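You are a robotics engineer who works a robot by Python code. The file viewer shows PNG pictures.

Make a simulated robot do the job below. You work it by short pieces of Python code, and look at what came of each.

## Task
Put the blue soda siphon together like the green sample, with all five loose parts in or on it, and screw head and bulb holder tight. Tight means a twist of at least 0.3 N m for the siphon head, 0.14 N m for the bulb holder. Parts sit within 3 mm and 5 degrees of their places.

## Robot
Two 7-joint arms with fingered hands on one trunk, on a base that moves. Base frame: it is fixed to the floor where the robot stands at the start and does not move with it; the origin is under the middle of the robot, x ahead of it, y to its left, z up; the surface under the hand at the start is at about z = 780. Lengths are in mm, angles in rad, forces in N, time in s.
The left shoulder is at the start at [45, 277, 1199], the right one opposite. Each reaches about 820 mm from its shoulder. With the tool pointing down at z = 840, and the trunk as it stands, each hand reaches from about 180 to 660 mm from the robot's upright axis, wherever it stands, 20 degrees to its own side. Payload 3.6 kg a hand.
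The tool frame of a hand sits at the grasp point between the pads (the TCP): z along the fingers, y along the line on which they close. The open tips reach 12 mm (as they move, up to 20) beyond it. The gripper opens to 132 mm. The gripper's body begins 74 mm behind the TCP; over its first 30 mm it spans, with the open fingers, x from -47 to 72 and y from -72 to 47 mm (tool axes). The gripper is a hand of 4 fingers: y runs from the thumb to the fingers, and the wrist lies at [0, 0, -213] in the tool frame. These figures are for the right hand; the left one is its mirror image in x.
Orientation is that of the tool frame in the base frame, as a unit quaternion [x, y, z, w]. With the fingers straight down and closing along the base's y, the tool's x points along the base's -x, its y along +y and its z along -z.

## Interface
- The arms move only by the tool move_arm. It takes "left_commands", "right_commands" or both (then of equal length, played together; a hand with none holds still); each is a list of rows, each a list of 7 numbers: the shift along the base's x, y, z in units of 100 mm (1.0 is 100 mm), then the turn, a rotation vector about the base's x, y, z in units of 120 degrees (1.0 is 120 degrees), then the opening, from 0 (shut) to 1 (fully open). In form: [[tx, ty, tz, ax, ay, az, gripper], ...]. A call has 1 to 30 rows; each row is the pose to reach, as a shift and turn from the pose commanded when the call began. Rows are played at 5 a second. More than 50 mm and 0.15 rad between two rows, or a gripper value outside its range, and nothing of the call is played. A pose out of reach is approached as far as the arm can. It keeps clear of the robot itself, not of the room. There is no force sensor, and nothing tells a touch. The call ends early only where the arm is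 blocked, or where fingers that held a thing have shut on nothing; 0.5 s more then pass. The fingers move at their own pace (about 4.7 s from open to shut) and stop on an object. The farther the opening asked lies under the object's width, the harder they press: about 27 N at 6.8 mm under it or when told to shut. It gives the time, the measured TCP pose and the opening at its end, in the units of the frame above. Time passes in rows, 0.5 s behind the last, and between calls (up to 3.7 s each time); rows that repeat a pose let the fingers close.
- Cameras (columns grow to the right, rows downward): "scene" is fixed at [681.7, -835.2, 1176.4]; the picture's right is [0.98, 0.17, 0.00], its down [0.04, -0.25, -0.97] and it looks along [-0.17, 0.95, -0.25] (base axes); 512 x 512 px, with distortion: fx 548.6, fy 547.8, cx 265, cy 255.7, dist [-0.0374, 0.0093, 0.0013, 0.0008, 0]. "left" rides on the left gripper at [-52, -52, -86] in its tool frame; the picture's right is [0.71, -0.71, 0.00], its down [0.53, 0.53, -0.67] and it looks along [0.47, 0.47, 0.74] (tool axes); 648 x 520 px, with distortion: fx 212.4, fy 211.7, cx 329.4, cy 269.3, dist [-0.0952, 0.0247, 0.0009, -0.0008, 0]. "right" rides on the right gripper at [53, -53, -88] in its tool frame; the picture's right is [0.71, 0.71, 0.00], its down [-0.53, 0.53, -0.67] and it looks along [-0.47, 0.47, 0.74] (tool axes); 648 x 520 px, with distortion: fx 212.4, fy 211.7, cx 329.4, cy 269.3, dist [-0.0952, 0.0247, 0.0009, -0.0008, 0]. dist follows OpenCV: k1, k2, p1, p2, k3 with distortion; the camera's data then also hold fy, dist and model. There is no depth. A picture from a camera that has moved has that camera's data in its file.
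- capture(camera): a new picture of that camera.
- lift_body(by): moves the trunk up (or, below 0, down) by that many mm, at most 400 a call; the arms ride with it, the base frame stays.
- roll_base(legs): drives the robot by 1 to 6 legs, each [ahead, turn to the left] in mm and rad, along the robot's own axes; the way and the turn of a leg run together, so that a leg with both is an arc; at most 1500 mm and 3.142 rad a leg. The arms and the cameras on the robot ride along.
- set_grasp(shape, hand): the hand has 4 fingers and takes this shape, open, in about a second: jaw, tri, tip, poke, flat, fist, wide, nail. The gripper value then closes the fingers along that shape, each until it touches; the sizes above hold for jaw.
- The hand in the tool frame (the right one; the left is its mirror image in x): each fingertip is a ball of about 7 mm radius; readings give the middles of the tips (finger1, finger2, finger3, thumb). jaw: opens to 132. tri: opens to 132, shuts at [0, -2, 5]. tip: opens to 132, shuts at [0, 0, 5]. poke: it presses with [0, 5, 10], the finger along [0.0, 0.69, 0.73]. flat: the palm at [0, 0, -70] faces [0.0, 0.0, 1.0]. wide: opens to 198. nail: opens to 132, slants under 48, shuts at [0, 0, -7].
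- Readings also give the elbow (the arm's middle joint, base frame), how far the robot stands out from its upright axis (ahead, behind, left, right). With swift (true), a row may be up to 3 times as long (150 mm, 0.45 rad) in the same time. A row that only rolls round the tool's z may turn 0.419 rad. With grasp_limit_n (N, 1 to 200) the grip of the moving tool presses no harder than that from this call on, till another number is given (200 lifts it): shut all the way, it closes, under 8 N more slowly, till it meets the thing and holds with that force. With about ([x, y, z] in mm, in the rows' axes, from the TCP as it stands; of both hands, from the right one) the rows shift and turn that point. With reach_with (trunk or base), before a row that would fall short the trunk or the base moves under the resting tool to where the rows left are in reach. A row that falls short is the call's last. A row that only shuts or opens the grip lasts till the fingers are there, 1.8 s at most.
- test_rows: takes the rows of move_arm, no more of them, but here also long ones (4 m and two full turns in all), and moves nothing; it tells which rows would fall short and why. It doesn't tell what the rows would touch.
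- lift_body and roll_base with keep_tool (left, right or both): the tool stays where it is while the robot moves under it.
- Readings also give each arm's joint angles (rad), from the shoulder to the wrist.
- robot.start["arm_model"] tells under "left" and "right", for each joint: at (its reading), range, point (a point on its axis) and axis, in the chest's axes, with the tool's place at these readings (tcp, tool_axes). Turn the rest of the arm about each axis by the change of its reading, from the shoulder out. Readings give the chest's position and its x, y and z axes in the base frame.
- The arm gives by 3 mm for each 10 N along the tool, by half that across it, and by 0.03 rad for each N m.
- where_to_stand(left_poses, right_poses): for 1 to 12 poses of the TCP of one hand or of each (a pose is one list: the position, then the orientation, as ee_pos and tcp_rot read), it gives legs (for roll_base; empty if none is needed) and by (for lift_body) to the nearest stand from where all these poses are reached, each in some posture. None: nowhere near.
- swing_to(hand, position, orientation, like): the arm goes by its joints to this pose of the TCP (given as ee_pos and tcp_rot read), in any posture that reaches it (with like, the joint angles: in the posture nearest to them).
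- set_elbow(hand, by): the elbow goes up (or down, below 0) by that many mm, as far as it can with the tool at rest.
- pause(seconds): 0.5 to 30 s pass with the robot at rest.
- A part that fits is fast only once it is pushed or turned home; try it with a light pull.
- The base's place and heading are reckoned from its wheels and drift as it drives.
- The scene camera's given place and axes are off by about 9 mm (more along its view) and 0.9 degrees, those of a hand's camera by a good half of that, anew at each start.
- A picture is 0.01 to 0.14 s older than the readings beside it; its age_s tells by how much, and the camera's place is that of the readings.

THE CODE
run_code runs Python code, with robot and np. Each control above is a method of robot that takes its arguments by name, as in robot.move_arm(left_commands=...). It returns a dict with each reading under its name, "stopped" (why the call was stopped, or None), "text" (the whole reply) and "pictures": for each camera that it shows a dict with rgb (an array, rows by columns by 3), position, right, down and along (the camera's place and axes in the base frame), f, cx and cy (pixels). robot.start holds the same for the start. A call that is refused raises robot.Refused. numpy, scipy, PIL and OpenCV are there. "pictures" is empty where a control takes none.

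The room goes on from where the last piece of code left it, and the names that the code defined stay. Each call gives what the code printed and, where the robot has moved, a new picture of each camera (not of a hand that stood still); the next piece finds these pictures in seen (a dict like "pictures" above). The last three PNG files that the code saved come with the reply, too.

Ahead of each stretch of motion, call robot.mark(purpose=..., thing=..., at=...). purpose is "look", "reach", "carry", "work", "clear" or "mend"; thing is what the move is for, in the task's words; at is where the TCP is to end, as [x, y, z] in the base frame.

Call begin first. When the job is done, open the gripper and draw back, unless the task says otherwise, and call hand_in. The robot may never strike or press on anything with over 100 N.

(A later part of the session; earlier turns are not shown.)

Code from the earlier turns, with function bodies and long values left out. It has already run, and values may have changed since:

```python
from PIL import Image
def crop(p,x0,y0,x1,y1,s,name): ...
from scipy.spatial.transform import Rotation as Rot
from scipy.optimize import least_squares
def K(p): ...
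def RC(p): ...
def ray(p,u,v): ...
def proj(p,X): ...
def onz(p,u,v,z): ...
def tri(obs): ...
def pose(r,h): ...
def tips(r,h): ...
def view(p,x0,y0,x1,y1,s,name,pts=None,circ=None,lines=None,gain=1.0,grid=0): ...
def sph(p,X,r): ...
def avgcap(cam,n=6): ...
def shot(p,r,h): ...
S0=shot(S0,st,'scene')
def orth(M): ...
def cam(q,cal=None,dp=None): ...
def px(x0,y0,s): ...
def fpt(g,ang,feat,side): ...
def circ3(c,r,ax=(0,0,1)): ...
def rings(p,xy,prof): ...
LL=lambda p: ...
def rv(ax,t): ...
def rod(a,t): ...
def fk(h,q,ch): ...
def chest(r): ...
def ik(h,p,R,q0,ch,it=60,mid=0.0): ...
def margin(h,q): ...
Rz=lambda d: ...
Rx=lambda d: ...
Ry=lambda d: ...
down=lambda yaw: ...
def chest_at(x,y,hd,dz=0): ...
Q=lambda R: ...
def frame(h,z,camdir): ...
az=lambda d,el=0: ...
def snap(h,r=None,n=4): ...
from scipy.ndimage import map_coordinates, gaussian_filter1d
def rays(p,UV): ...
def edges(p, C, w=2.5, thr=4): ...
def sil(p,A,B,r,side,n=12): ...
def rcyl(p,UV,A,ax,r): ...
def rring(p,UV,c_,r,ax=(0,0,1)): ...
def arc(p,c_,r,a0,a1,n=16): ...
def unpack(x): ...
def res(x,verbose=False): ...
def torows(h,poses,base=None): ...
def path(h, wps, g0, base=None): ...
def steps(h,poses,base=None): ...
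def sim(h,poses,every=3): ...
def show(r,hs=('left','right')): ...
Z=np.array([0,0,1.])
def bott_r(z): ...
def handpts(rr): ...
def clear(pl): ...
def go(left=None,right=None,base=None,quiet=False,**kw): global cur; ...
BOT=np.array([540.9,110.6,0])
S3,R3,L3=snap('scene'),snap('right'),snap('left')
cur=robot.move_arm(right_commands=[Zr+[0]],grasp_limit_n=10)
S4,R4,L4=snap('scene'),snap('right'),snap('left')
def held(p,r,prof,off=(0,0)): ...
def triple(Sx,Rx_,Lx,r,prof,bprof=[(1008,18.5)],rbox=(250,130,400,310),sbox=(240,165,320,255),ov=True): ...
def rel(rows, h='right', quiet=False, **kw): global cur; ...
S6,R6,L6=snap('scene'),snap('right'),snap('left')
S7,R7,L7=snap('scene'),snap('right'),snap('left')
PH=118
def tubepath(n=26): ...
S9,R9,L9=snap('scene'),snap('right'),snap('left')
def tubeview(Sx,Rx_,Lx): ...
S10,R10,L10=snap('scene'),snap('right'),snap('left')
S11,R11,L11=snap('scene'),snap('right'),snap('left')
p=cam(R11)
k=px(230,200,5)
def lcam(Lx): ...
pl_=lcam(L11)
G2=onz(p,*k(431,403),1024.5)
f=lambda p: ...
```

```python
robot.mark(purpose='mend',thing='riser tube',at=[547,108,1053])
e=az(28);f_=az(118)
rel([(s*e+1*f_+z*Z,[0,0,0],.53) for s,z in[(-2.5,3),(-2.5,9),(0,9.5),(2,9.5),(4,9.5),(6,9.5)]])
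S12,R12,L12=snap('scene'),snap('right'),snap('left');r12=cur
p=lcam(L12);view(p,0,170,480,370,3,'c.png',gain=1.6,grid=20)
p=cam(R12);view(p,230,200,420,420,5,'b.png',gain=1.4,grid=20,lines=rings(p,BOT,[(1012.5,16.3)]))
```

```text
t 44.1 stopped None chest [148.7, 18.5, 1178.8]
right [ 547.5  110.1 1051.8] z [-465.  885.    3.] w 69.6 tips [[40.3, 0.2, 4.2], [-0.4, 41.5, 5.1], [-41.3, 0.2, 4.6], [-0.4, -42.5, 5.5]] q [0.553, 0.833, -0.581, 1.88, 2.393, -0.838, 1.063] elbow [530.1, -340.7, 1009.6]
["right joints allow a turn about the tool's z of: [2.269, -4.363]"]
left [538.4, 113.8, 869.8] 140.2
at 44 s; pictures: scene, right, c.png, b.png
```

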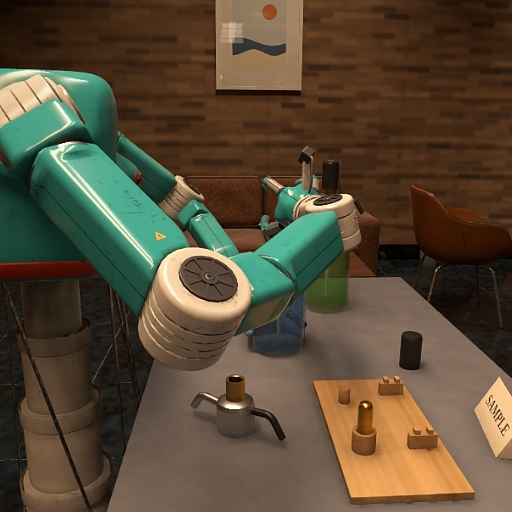

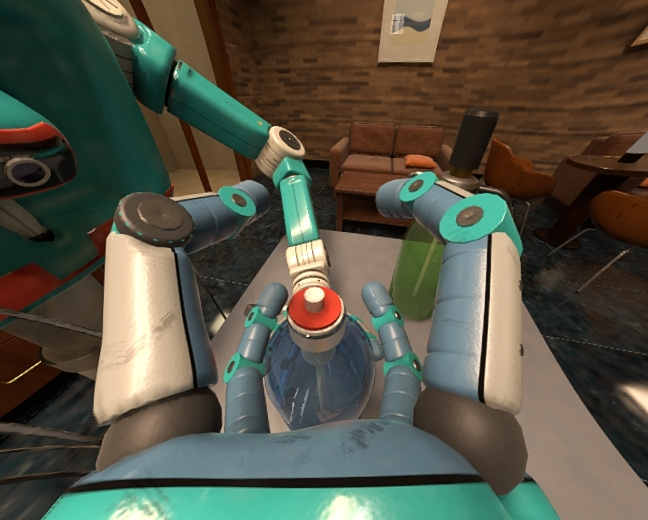

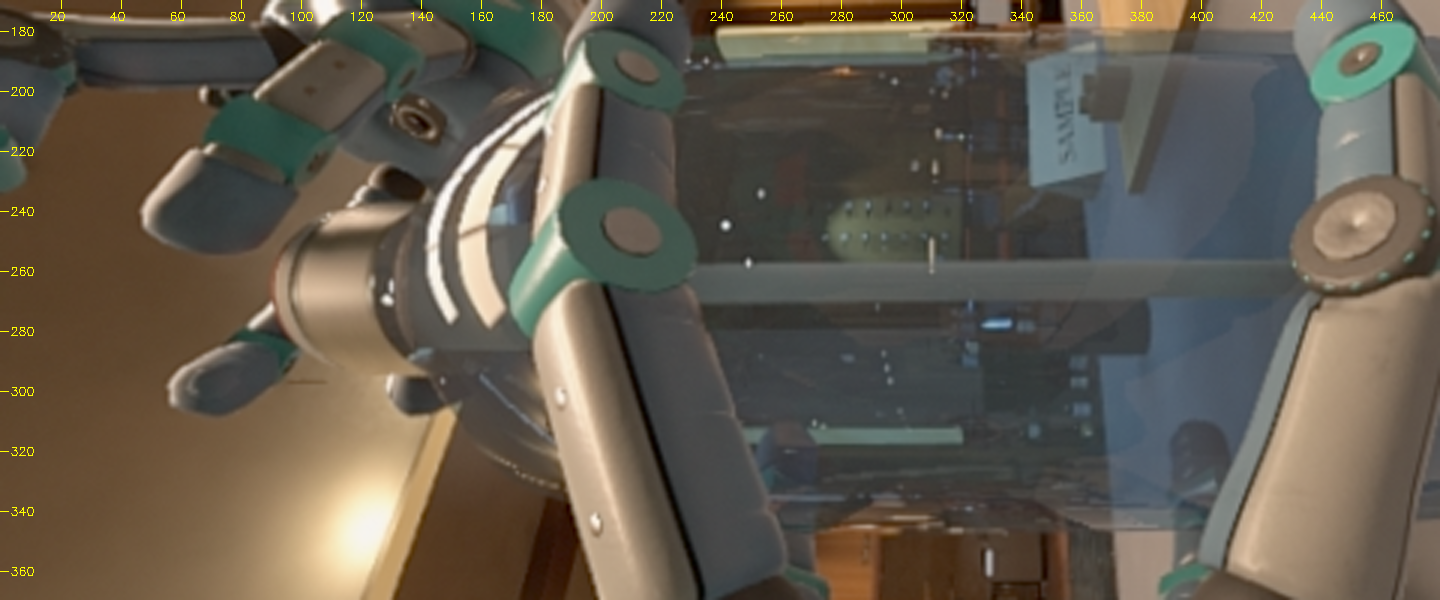

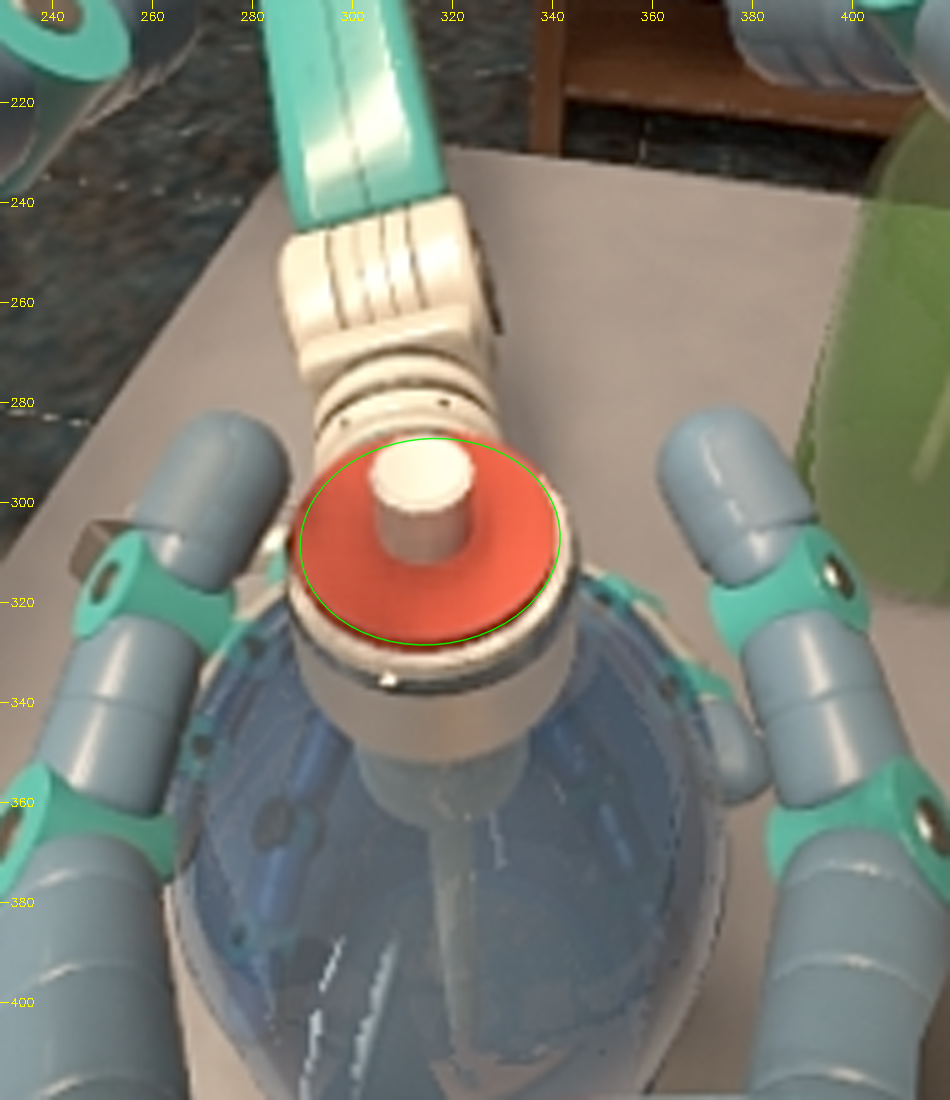

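```python
HEAD=np.array([530.2,-176,0]);p0,R0_=pose(cur,'right');Re=down(24)
Ru=rv(az(PH+90),np.pi/2)@R0_;w=Rot.from_matrix(Re@Ru.T).as_rotvec();print(np.degrees(w))
Pp=path('right',[(3,p0-22*az(PH)+28*Z,Re,.53),(7,np.array([590,25,1070]),Re,.53),(14,np.array([600,-50,985]),Re,.55),(23,HEAD+[5,4,885],Re,.55),(26,HEAD+858*Z,Re,.55)],.53)
pr=[]
for k_,(p,_,g_) in enumerate(Pp):
    t=np.clip((k_-1)/22,0,1);t=t-.1*np.sin(2*np.pi*t)/(2*np.pi)
    pr.append((p,rv(az(PH+90),-np.pi/2*(1-t))@Rot.from_rotvec(w*t).as_matrix()@Ru,g_))
print(steps('right',pr));sim('right',pr)
def rpts(rr=43): return np.array([rad*az(a_)+z*Z for a_ in(0,90,180,270) for rad,z in[(rr,5),(rr+8,-10),(58,-36),(40,-76)]]+[[62,-62,-95]])
def cl_b(pr):
    o=[]
    for p,R,_ in pr:
        P_=p+rpts()@R.T;o.append(round(np.hypot(np.maximum(np.linalg.norm(P_[:,:2]-BOT[:2],axis=1)-bott_r(P_[:,2])-15*(P_[:,2]<935),0),np.maximum(P_[:,2]-1013,0)).min()-8))
    return o
print(cl_b(pr))
t=robot.test_rows(right_commands=torows('right',pr))['text'];print(t)
if t.startswith('every row') and min(cl_b(pr)[2:])>15:
    robot.mark(purpose='reach',thing='siphon head',at=[530,-176,808]);go(right=pr)
    S13,R13=snap('scene'),snap('right');r13=cur
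    p=cam(R13);view(p,180,140,470,360,4,'a.png',lines=rings(p,HEAD,[(853.6,12.5),(853.6,9.5),(818,25.3),(780,25.3)]),gain=1.3)
```

```text
[ -0.38  -0.22 131.09]
(np.float64(22.874135424698988), 0.13878124921538884)
0 [ 549.13  107.09 1059.06] 0 [ 0.54  0.81 -0.53  1.88  2.35 -0.87  1.11] [ 524.85 -337.29 1002.61]
3 [ 565.03   77.77 1078.99] 0 [ 0.53  0.83 -0.36  1.91  2.2  -1.03  1.14] [ 526.92 -346.43 1011.47]
6 [ 590.   25. 1070.] 0 [ 0.51  0.91 -0.22  1.89  2.11 -1.26  0.93] [ 525.35 -368.14 1026.98]
9 [ 596.47   -8.72 1041.32] 0 [ 0.5   0.97 -0.2   1.92  2.   -1.39  0.65] [ 523.25 -384.66 1040.65]
12 [599.76 -38.71 997.78] 0 [ 0.48  1.06 -0.26  1.97  1.86 -1.44  0.32] [ 519.82 -402.24 1057.1 ]
15 [592.67 -79.07 961.69] 0 [ 0.45  1.19 -0.34  2.07  1.74 -1.44  0.01] [ 511.24 -428.1  1084.32]
18 [ 565.25 -130.25  927.29] 0 [ 0.35  1.35 -0.41  2.25  1.6  -1.39 -0.23] [ 490.31 -460.43 1118.85]
21 [ 539.36 -167.31  895.  ] 0 [ 0.33  1.43 -0.55  2.4   1.38 -1.39 -0.39] [ 482.32 -470.87 1136.78]
24 [ 530.95 -175.44  862.83] 0 [ 0.4   1.38 -0.74  2.43  1.18 -1.45 -0.46] [ 492.74 -458.88 1120.48]
25 [ 530.2 -176.   858. ] 0 [ 0.4   1.38 -0.77  2.42  1.16 -1.44 -0.46] [ 492.97 -458.74 1120.65]
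[9, 22, 28, 31, 44, 64, 82, 96, 102, 98, 96, 98, 105, 117, 127, 126, 129, 135, 129, 142, 149, 158, 159, 162, 163, 164]
every row is in reach
right fingertips at the last pose, as now bent (base frame): [[493.0, -194.0, 853.0], [514.0, -140.0, 853.0], [568.0, -161.0, 853.0], [548.0, -216.0, 853.0]]
t 49.8 stopped None chest [148.4, 18.5, 1179.2]
right [ 529.8 -177.4  857.7] z [   -1.     4. -1000.] w 71.5 tips [[41.1, 0.3, 5.7], [0.0, 43.0, 4.7], [-41.7, 0.9, 4.9], [0.1, -43.2, 4.3]] q [0.353, 1.358, -0.703, 2.428, 1.159, -1.464, -0.466] elbow [489.1, -461.6, 1115.5]
["right joints allow a turn about the tool's z of: [3.665, -2.618]"]
at 50 s; pictures: scene, right, a.png
```

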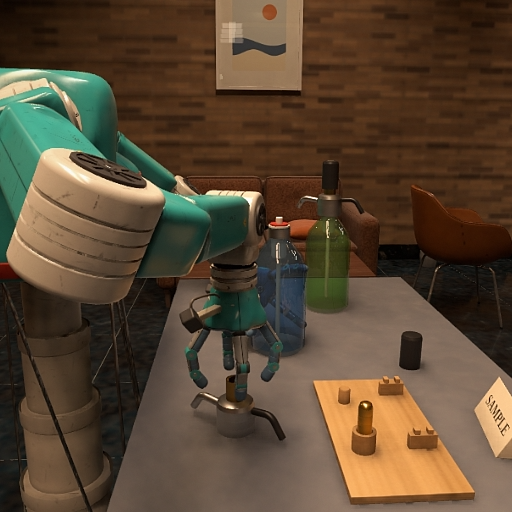

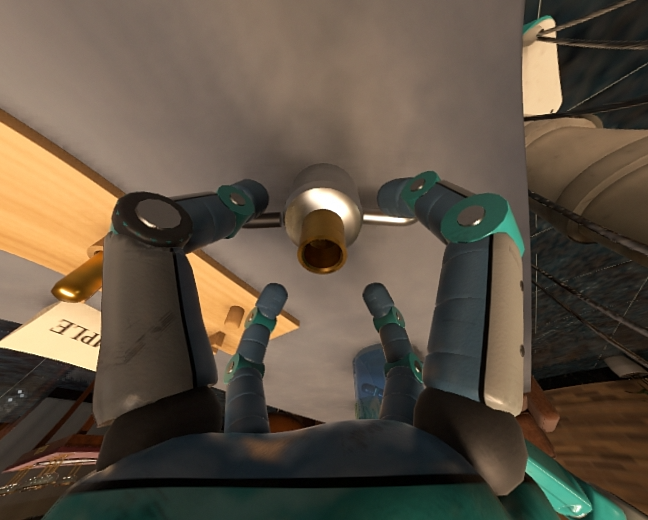

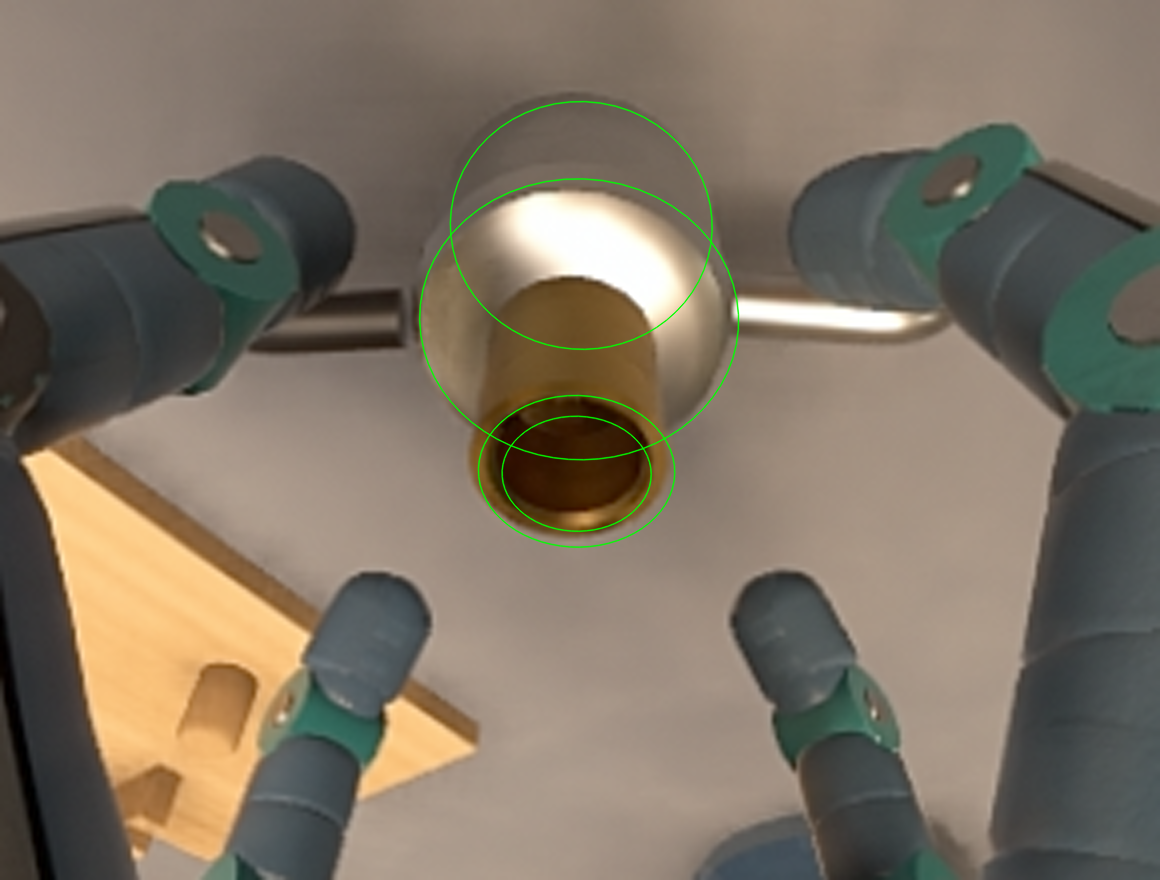

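```python
HEAD=np.array([530.3,-177.6,0])
go(right=path('right',[(5,HEAD+806.5*Z,down(24),.5),(6,HEAD+806.5*Z,down(24),.46)],.55))
rel([([0,0,0],[0,0,0],0)],grasp_limit_n=200)
S14,R14=snap('scene'),snap('right');r14=cur
p=cam(R14);view(p,180,170,470,390,4,'a.png',lines=rings(p,HEAD,[(853.6,12.5),(818,25.3),(780,25.3)]),gain=1.3)
p=cam(S14);view(p,180,360,300,455,8,'b.png',lines=rings(p,HEAD,[(853.6,12.5),(780,25.3)]),gain=1.5)
```

```text
t 52.1 stopped None chest [148.4, 18.5, 1179.2]
right [ 530.7 -178.3  807.1] z [    0.    -2. -1000.] w 60.4 tips [[36.0, -0.7, 4.7], [0.3, 37.9, 4.7], [-36.4, -0.5, 5.4], [0.2, -36.9, 4.9]] q [0.302, 1.269, -0.796, 2.33, 1.009, -1.419, -0.501] elbow [481.0, -457.7, 1081.2]
["right joints allow a turn about the tool's z of: [4.014, -2.618]"]
t 53.4 stopped None chest [148.5, 18.5, 1179.2]
right [ 530.4 -177.7  805.8] z [   -2.    -2. -1000.] w 47.6 tips [[26.9, 0.5, 3.7], [-0.6, 29.2, 4.3], [-31.0, 0.7, 3.2], [-1.1, -28.0, 3.6]] q [0.302, 1.269, -0.796, 2.328, 1.007, -1.419, -0.501] elbow [481.0, -457.7, 1081.2]
["right joints allow a turn about the tool's z of: [4.014, -2.618]"]
left [537.6, 113.8, 869.7] 139.9
at 53 s; pictures: scene, right, a.png, b.png
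```

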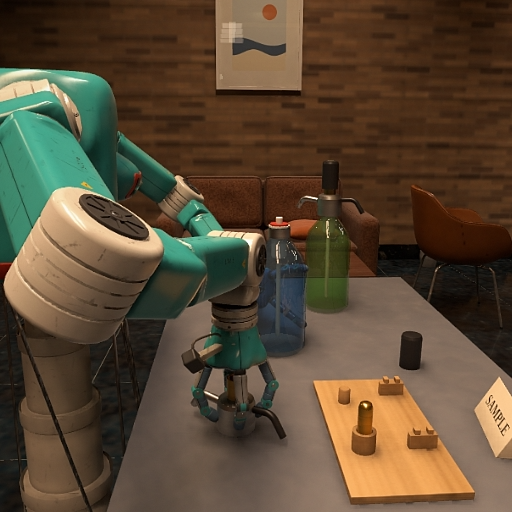

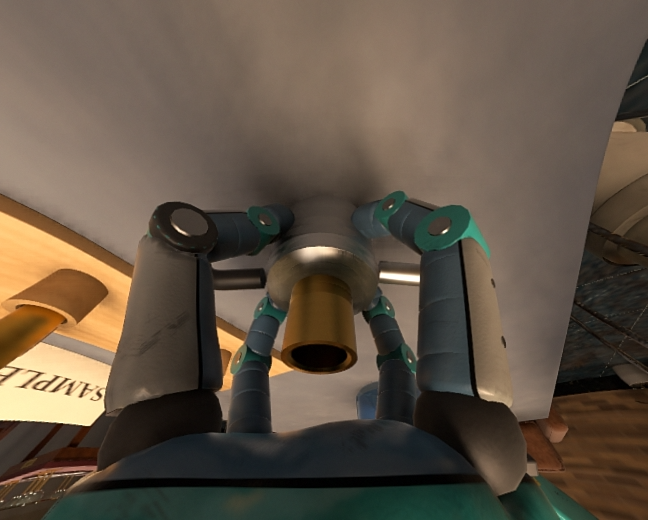

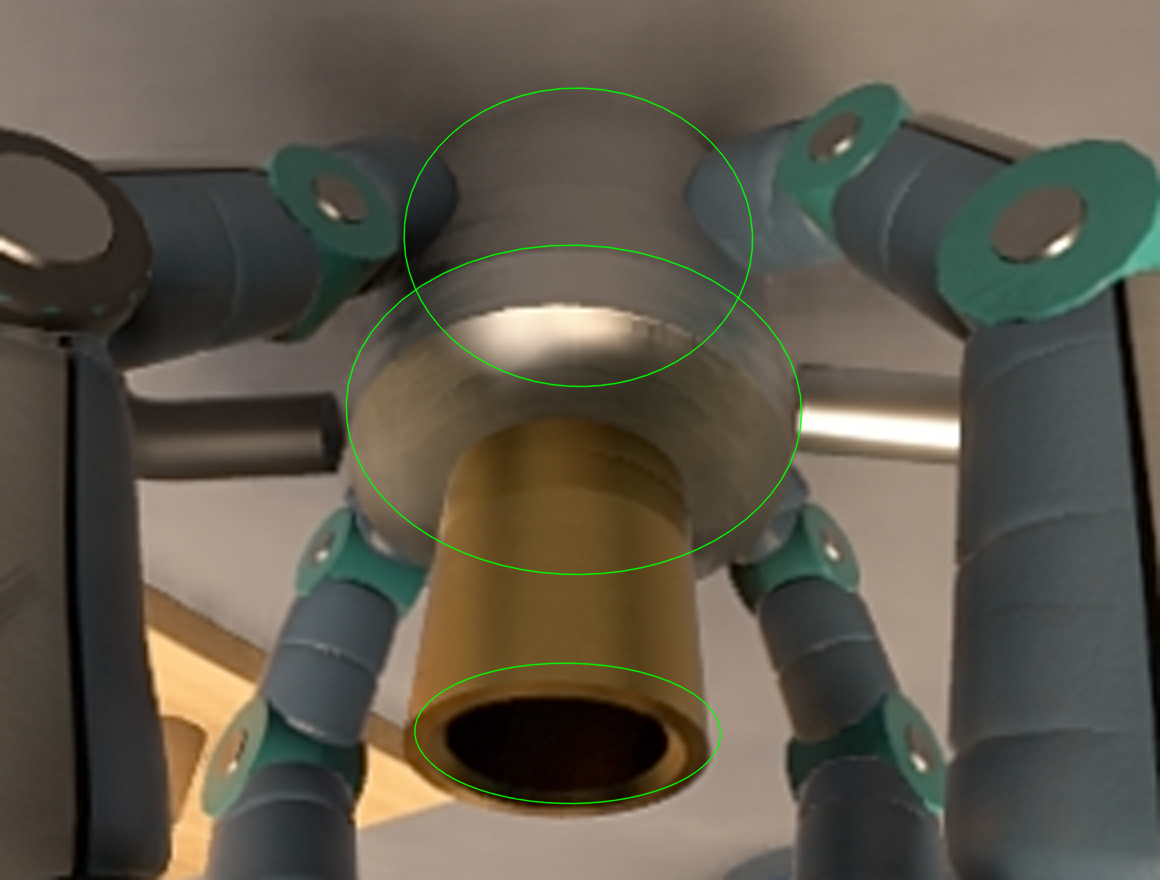

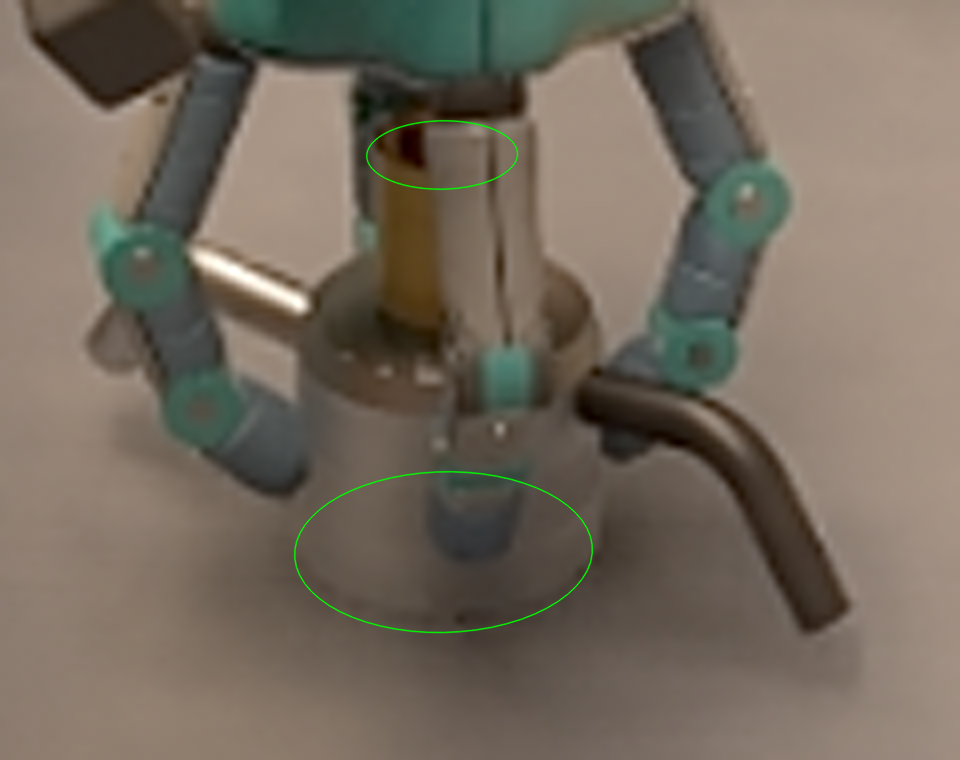

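```python
robot.mark(purpose='carry',thing='siphon head',at=[541,111,1025])
pr=path('right',[(3,HEAD+[2,2,840],down(36),0),(9,np.array([560,-115,990]),down(84),0),(14,np.array([555,-5,1072]),down(124),0),(19,BOT+[1,-6,1074],down(164),0),(22,BOT+1057*Z,down(184),0),(23,BOT+1055*Z,down(184),0)],0)
print(steps('right',pr));t=robot.test_rows(right_commands=torows('right',pr))['text'];print(t)
if t.startswith('every row'):
    go(right=pr)
    S15,R15,L15=snap('scene'),snap('right'),snap('left');r15=cur
    triple(S15,R15,L15,r15,[(25,25.3),(-15,25.3),(-48.5,12.5)],bprof=[(1009.5,18.3),(988,19)],rbox=(240,170,410,390))
```

```text
(np.float64(31.93187782724907), 0.1396263401595467)
every row is in reach
right fingertips at the last pose, as now bent (base frame): [[568.0, 113.0, 1052.0], [544.0, 82.0, 1052.0], [512.0, 109.0, 1052.0], [539.0, 139.0, 1052.0]]
t 58.5 stopped None chest [148.7, 18.8, 1179.1]
right [ 540.4  109.4 1056.5] z [   -4.     2. -1000.] w 47.6 tips [[26.9, 0.5, 3.7], [-0.6, 29.2, 4.3], [-31.0, 0.7, 3.2], [-1.1, -28.0, 3.6]] q [1.517, 0.668, -1.066, 1.836, 1.667, -1.749, -2.866] elbow [609.6, -165.8, 1215.5]
["right joints allow a turn about the tool's z of: [5.934, 0.0]"]
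at 58 s; pictures: scene, right, a.png, b.png, c.png
```

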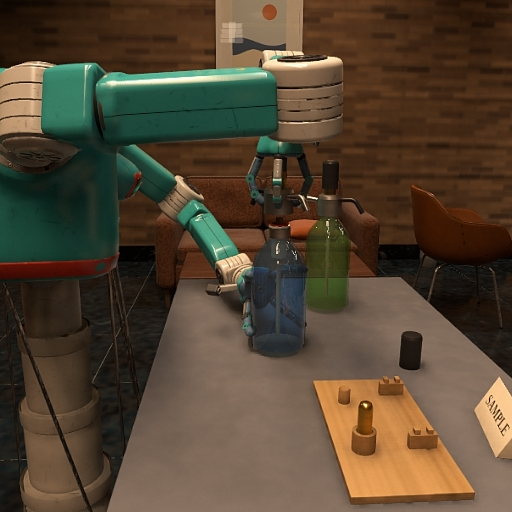

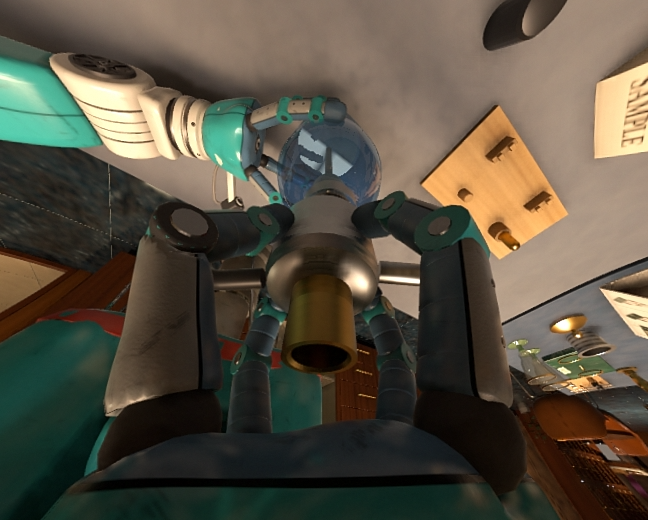

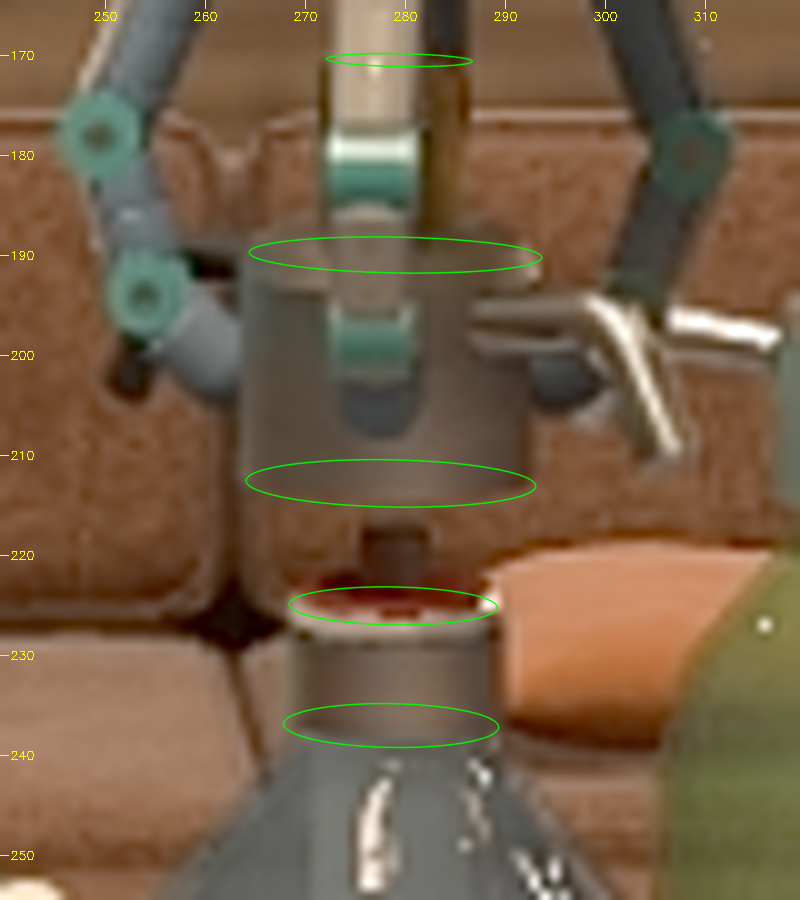

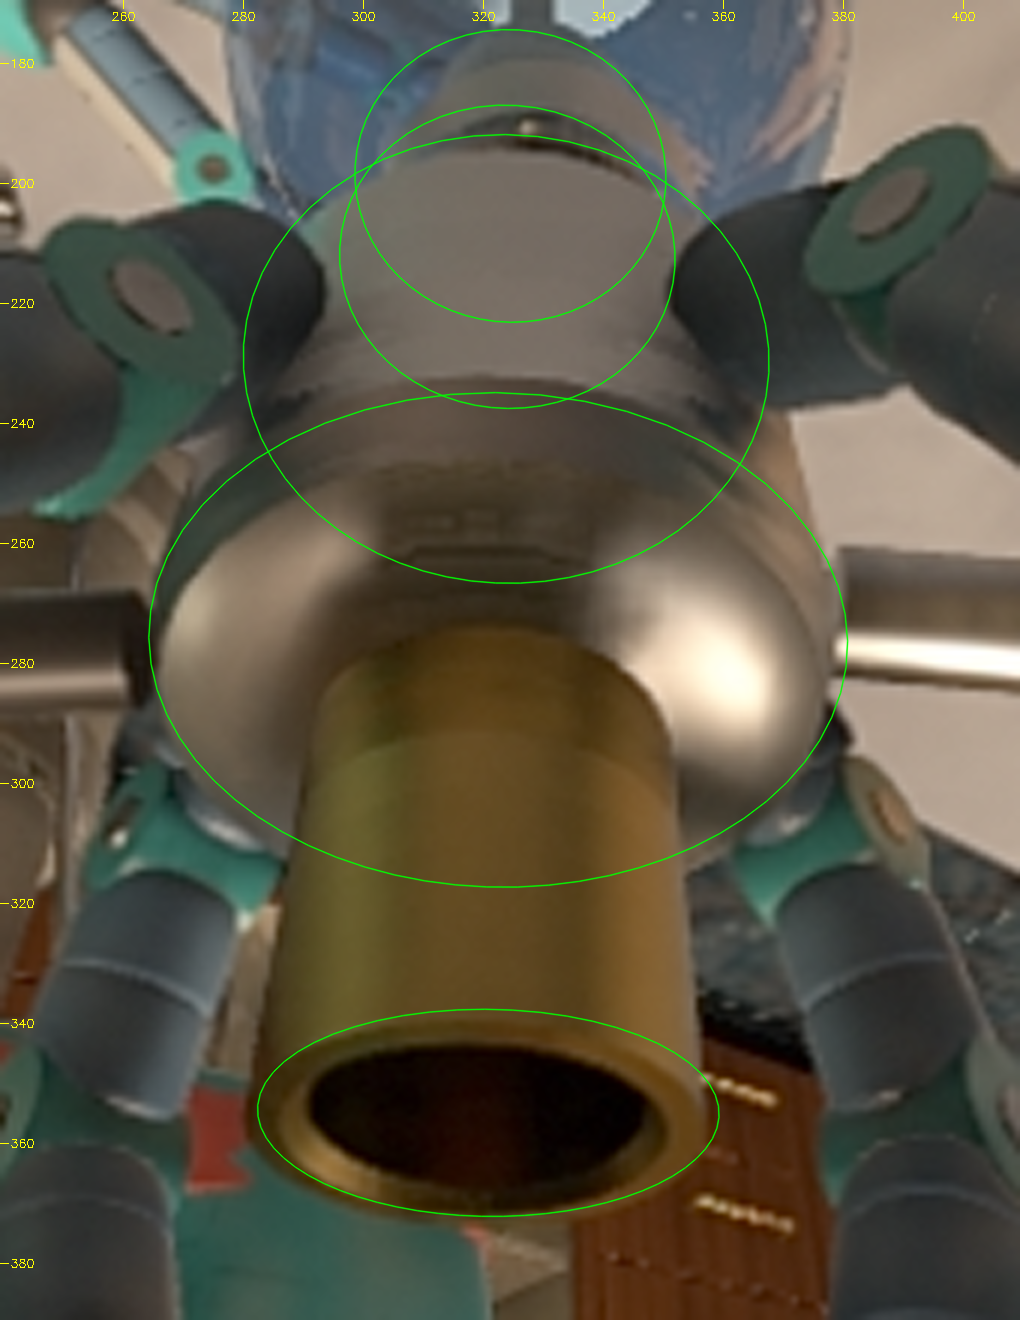

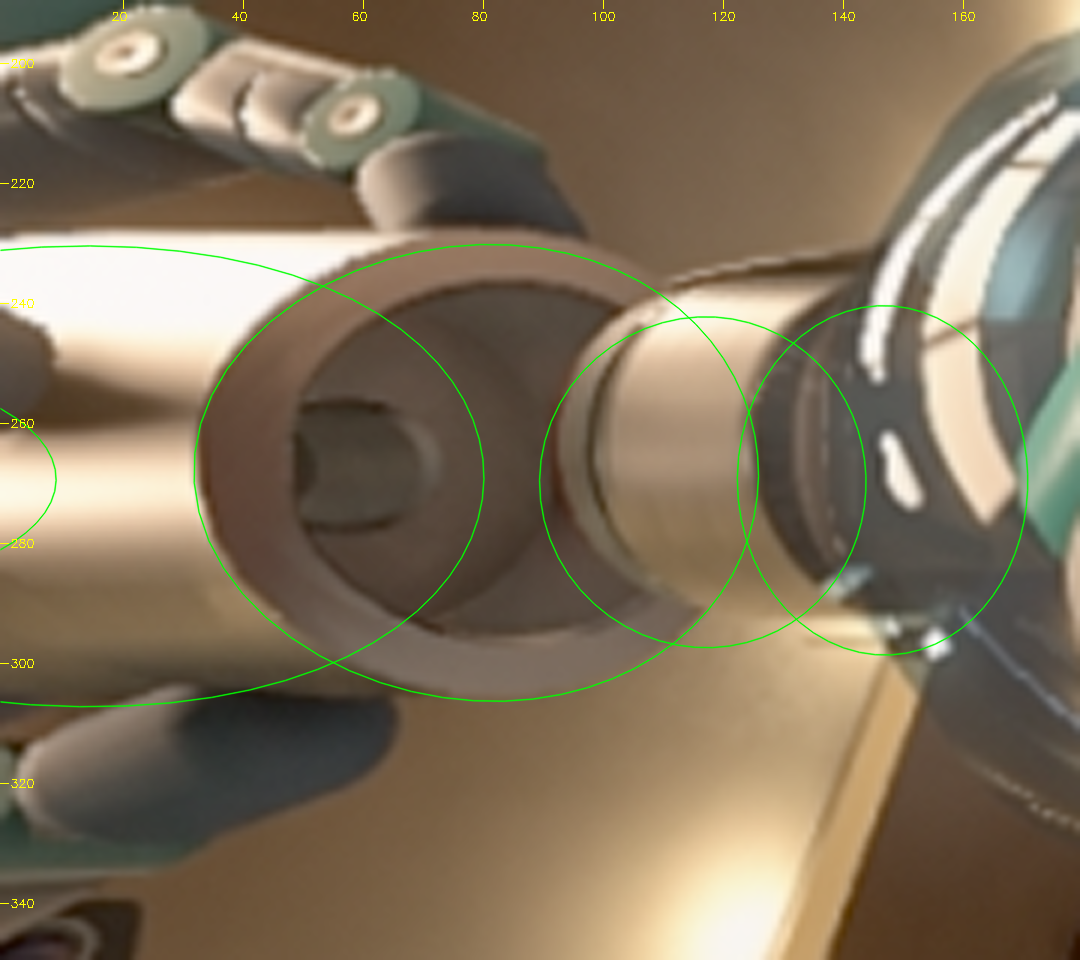

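```python
def vedge(Lx,u0,u1,v0,v1):
    im=np.asarray(Lx['rgb'],np.float32)[:,u0:u1].mean(1);vv=np.arange(v0-3,v1+3,.05)
    f=np.stack([np.interp(vv,np.arange(len(im)),im[:,k]) for k in range(3)],1);g_=np.linalg.norm(gaussian_filter1d(f,12,axis=0,order=1),axis=1);g_[(vv<v0)|(vv>v1)]=0;return round(vv[g_.argmax()],2)
def uedge(Sx,v0,v1,u0,u1): return vedge({'rgb':np.transpose(Sx['rgb'],(1,0,2))},v0,v1,u0,u1)
for n,Lx in[('3',L3),('4',L4),('6',L6),('7',L7),('9',L9),('12',L12),('15',L15)]:
    print(n,Lx['t'],(Lx['R'][:,2]*1000).round(),'low',vedge(Lx,410,425,176,186),vedge(Lx,374,385,340,354),'base',uedge(Lx,260,270,525,540),'neck',vedge(Lx,120,128,233,243),uedge(Lx,263,270,118,128))
for n,Sx in[('0',S0),('3',S3),('4',S4),('6',S6),('7',S7),('13',S13),('15',S15)]:
    print(n,'base',uedge(Sx,338,343,247,254),uedge(Sx,334,342,300,307),vedge(Sx,272,282,352,360),'neck',uedge(Sx,230,235,286,293))
i=[view(x,240,210,320,365,5,None,gain=1.6,lines=rings(cam(S0),BOT,[(988,19),(783,47)])) for x in(S0,S6,S15)];Image.fromarray(np.hstack(i)).save('a.png')
i=[view(x,60,150,560,370,2,None,gain=1.6) for x in(L4,L15)];Image.fromarray(np.vstack(i)).save('b.png')
```

```text
3 [538.2 115.8 870. ] [ 574. -819.    1.] low 180.85 350.6 base 532.7 neck 240.2 122.15
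4 [538.5 114.  869.8] [ 574. -819.    2.] low 180.5 348.8 base 531.05 neck 240.5 122.6
6 [538.4 113.9 869.7] [ 574. -819.   -1.] low 180.65 348.9 base 530.7 neck 240.8 122.55
7 [538.3 114.  869.7] [ 574. -819.    1.] low 180.45 348.7 base 530.3 neck 239.15 123.1
9 [538.4 113.9 869.8] [ 574. -819.    1.] low 180.1 347.65 base 529.5 neck 238.8 123.65
12 [538.4 113.8 869.8] [ 574. -819.   -1.] low 179.65 346.8 base 528.65 neck 238.9 124.0
15 [537.5 114.2 869.5] [ 572. -820.   -2.] low 178.45 344.3 base 526.0 neck 238.45 124.95
0 base 249.7 303.85 356.7 neck 289.3
3 base 247.25 302.5 356.75 neck 291.55
4 base 247.55 302.55 356.65 neck 289.45
6 base 247.6 302.55 356.65 neck 289.45
7 base 247.35 304.45 356.85 neck 289.3
13 base 252.0 304.75 356.65 neck 289.75
15 base 247.5 303.4 357.45 neck 290.2
at 58 s; pictures: a.png, b.png
```

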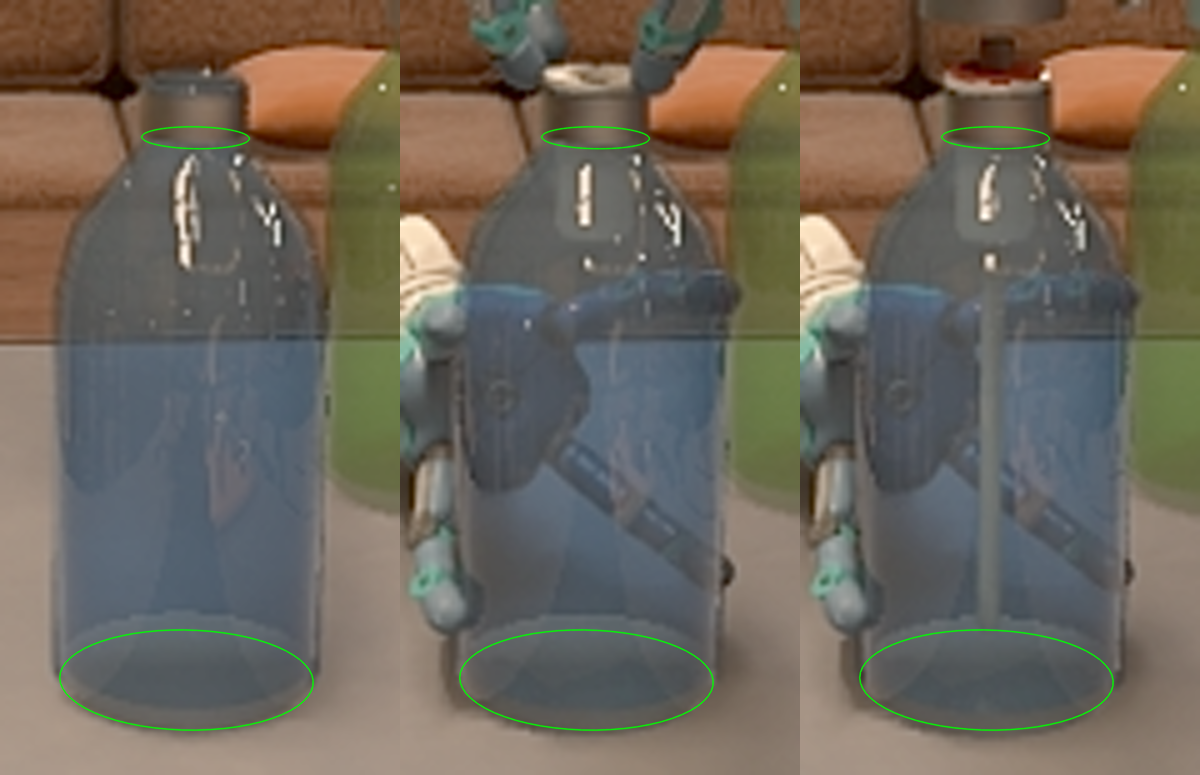

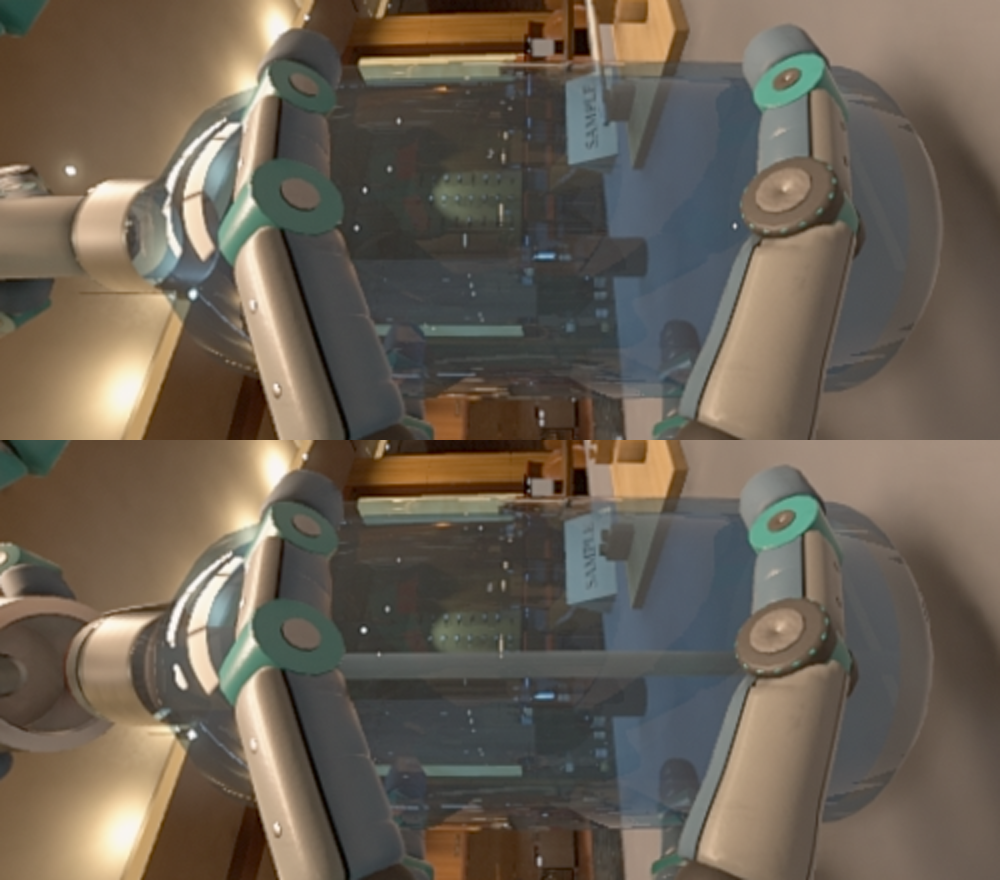

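```python
def bottle_in_left(Lx,w1=(174,188),w2=(338,358)):
    p=cam(Lx);UV=np.array([[417,vedge(Lx,410,425,*w1)],[379,vedge(Lx,374,385,*w2)]])
    s=least_squares(lambda x:rcyl(p,UV,[x[0],x[1],840],[0,0,1],49.9),BOT[:2]).x
    d=np.r_[s,Lx['t'][2]]-Lx['t'];return s,round(d@az(-55),1),round(d@az(35),1)
for n,Lx in[('3',L3),('4',L4),('7',L7),('9',L9),('12',L12),('15',L15)]: print(n,bottle_in_left(Lx))
print(cur['left_fingertips'],cur['left_width'])
```

```text
3 (array([542.17, 110.86]), np.float64(6.3), np.float64(0.4))
4 (array([543.26, 108.19]), np.float64(7.5), np.float64(0.6))
7 (array([543.12, 108.17]), np.float64(7.5), np.float64(0.6))
9 (array([543.6 , 107.56]), np.float64(8.2), np.float64(0.6))
12 (array([543.77, 107.06]), np.float64(8.6), np.float64(0.5))
15 (array([543.47, 106.19]), np.float64(10.0), np.float64(0.3))
[[-75.0, 0.0, 2.3], [0.2, 75.0, 3.3], [75.0, -0.4, 3.6], [-0.1, -74.9, 4.1]] 139.3
at 58 s; pictures: none, as the robot has not moved
```

```python
robot.mark(purpose='mend',thing='blue bottle',at=[542,108,870])
f_=az(-55)
rel([([0,0,0],[0,0,0],.77),(4*f_,[0,0,0],.77),(7*f_,[0,0,0],.77),(7*f_,[0,0,0],.70)],h='left')
S16,R16,L16=snap('scene'),snap('right'),snap('left');r16=cur
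print(bottle_in_left(L16,(178,192),(345,362)),cur['right_ee_pos'])
triple(S16,R16,L16,r16,[(25,25.3)],bprof=[(1009.5,18.3),(988,19)],rbox=(260,90,400,250))
```

```text
t 61.4 stopped None chest [148.7, 18.7, 1179.1]
left [541.7 108.7 869.2] z [ 572. -820.   -4.] w 135.5 tips [[-76.4, 0.5, 2.1], [0.2, 75.0, 3.3], [75.3, 0.1, 2.7], [0.2, -75.1, 3.0]] q [0.853, 0.494, -1.478, 1.513, -2.447, -0.396, -2.14] elbow [235.0, 465.6, 996.1]
["left joints allow a turn about the tool's z of: [1.047, -5.411]"]
left [541.7, 108.7, 869.2] 135.5
(array([543.61, 106.64]), np.float64(2.8), np.float64(0.4)) [540.4, 109.6, 1056.5]
at 61 s; pictures: scene, left, a.png, b.png, c.png
```

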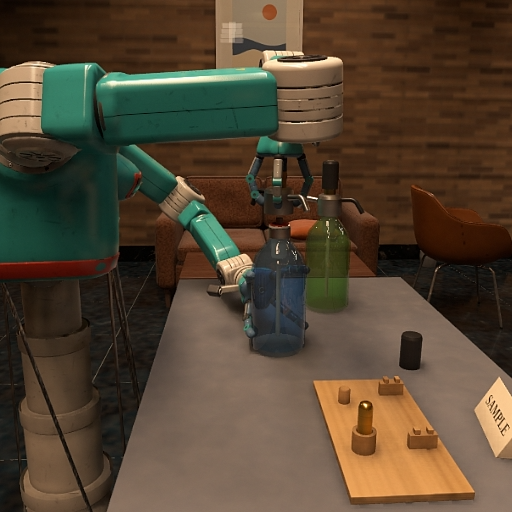

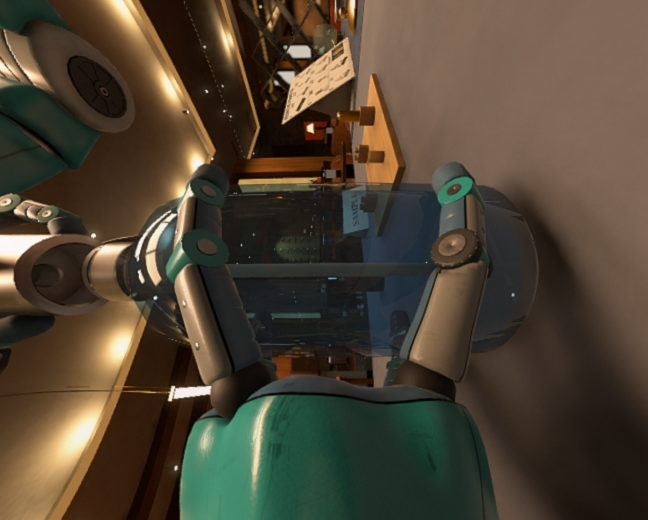

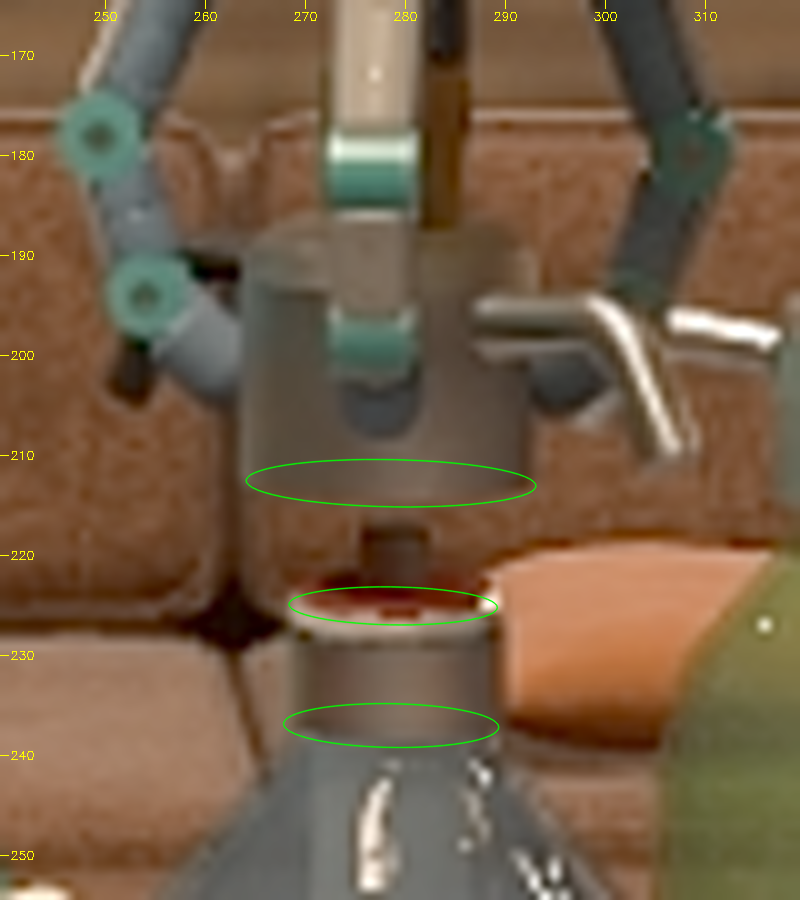

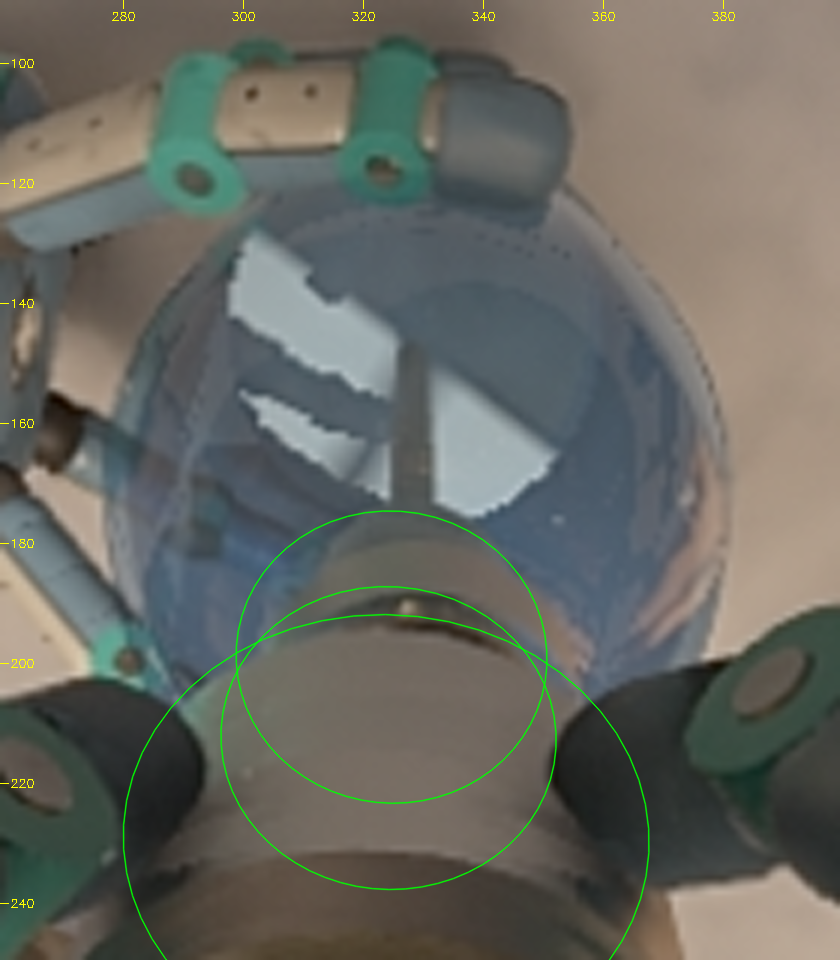

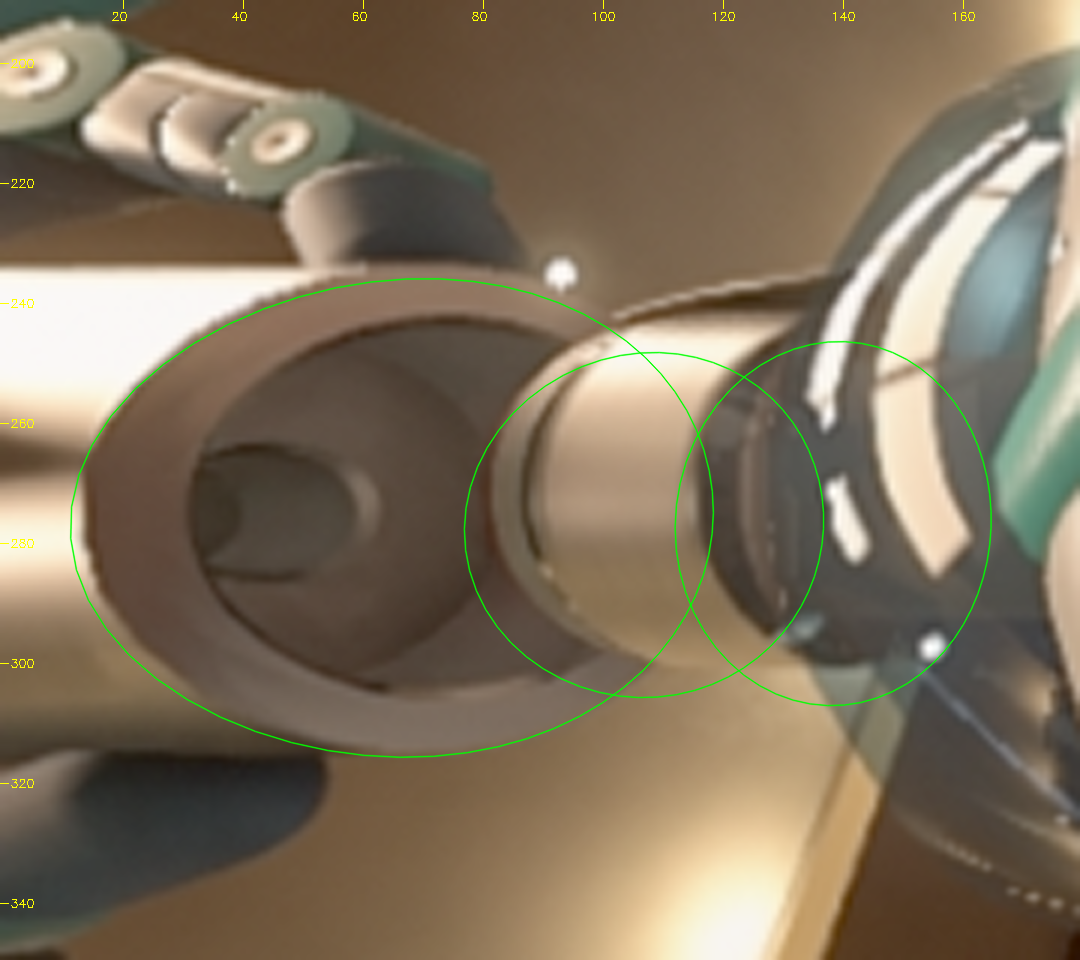

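```python
BOT=np.array([542.2,107.1,0])
robot.mark(purpose='carry',thing='siphon head',at=[543,107,1025])
rel([([2.9,-2.1,z],[0,0,0],0) for z in(-2,-8,-14,-19,-23,-26,-29)])
S17,R17,L17=snap('scene'),snap('right'),snap('left');r17=cur
triple(S17,R17,L17,r17,[(25,25.3),(-48.5,12.5)],bprof=[(988,19)],rbox=(240,170,410,390))
```

```text
t 63.3 stopped None chest [148.7, 18.7, 1179.1]
right [ 544.5  108.6 1026.7] z [   -6.     2. -1000.] w 47.6 tips [[26.9, 0.5, 3.7], [-0.6, 29.2, 4.3], [-31.0, 0.7, 3.2], [-1.1, -28.0, 3.6]] q [1.466, 0.665, -1.098, 1.85, 1.611, -1.714, -2.873] elbow [611.6, -171.6, 1200.6]
["right joints allow a turn about the tool's z of: [5.934, 0.0]"]
left [541.8, 108.6, 869.2] 142.7
at 63 s; pictures: scene, right, left, a.png, b.png, c.png
```

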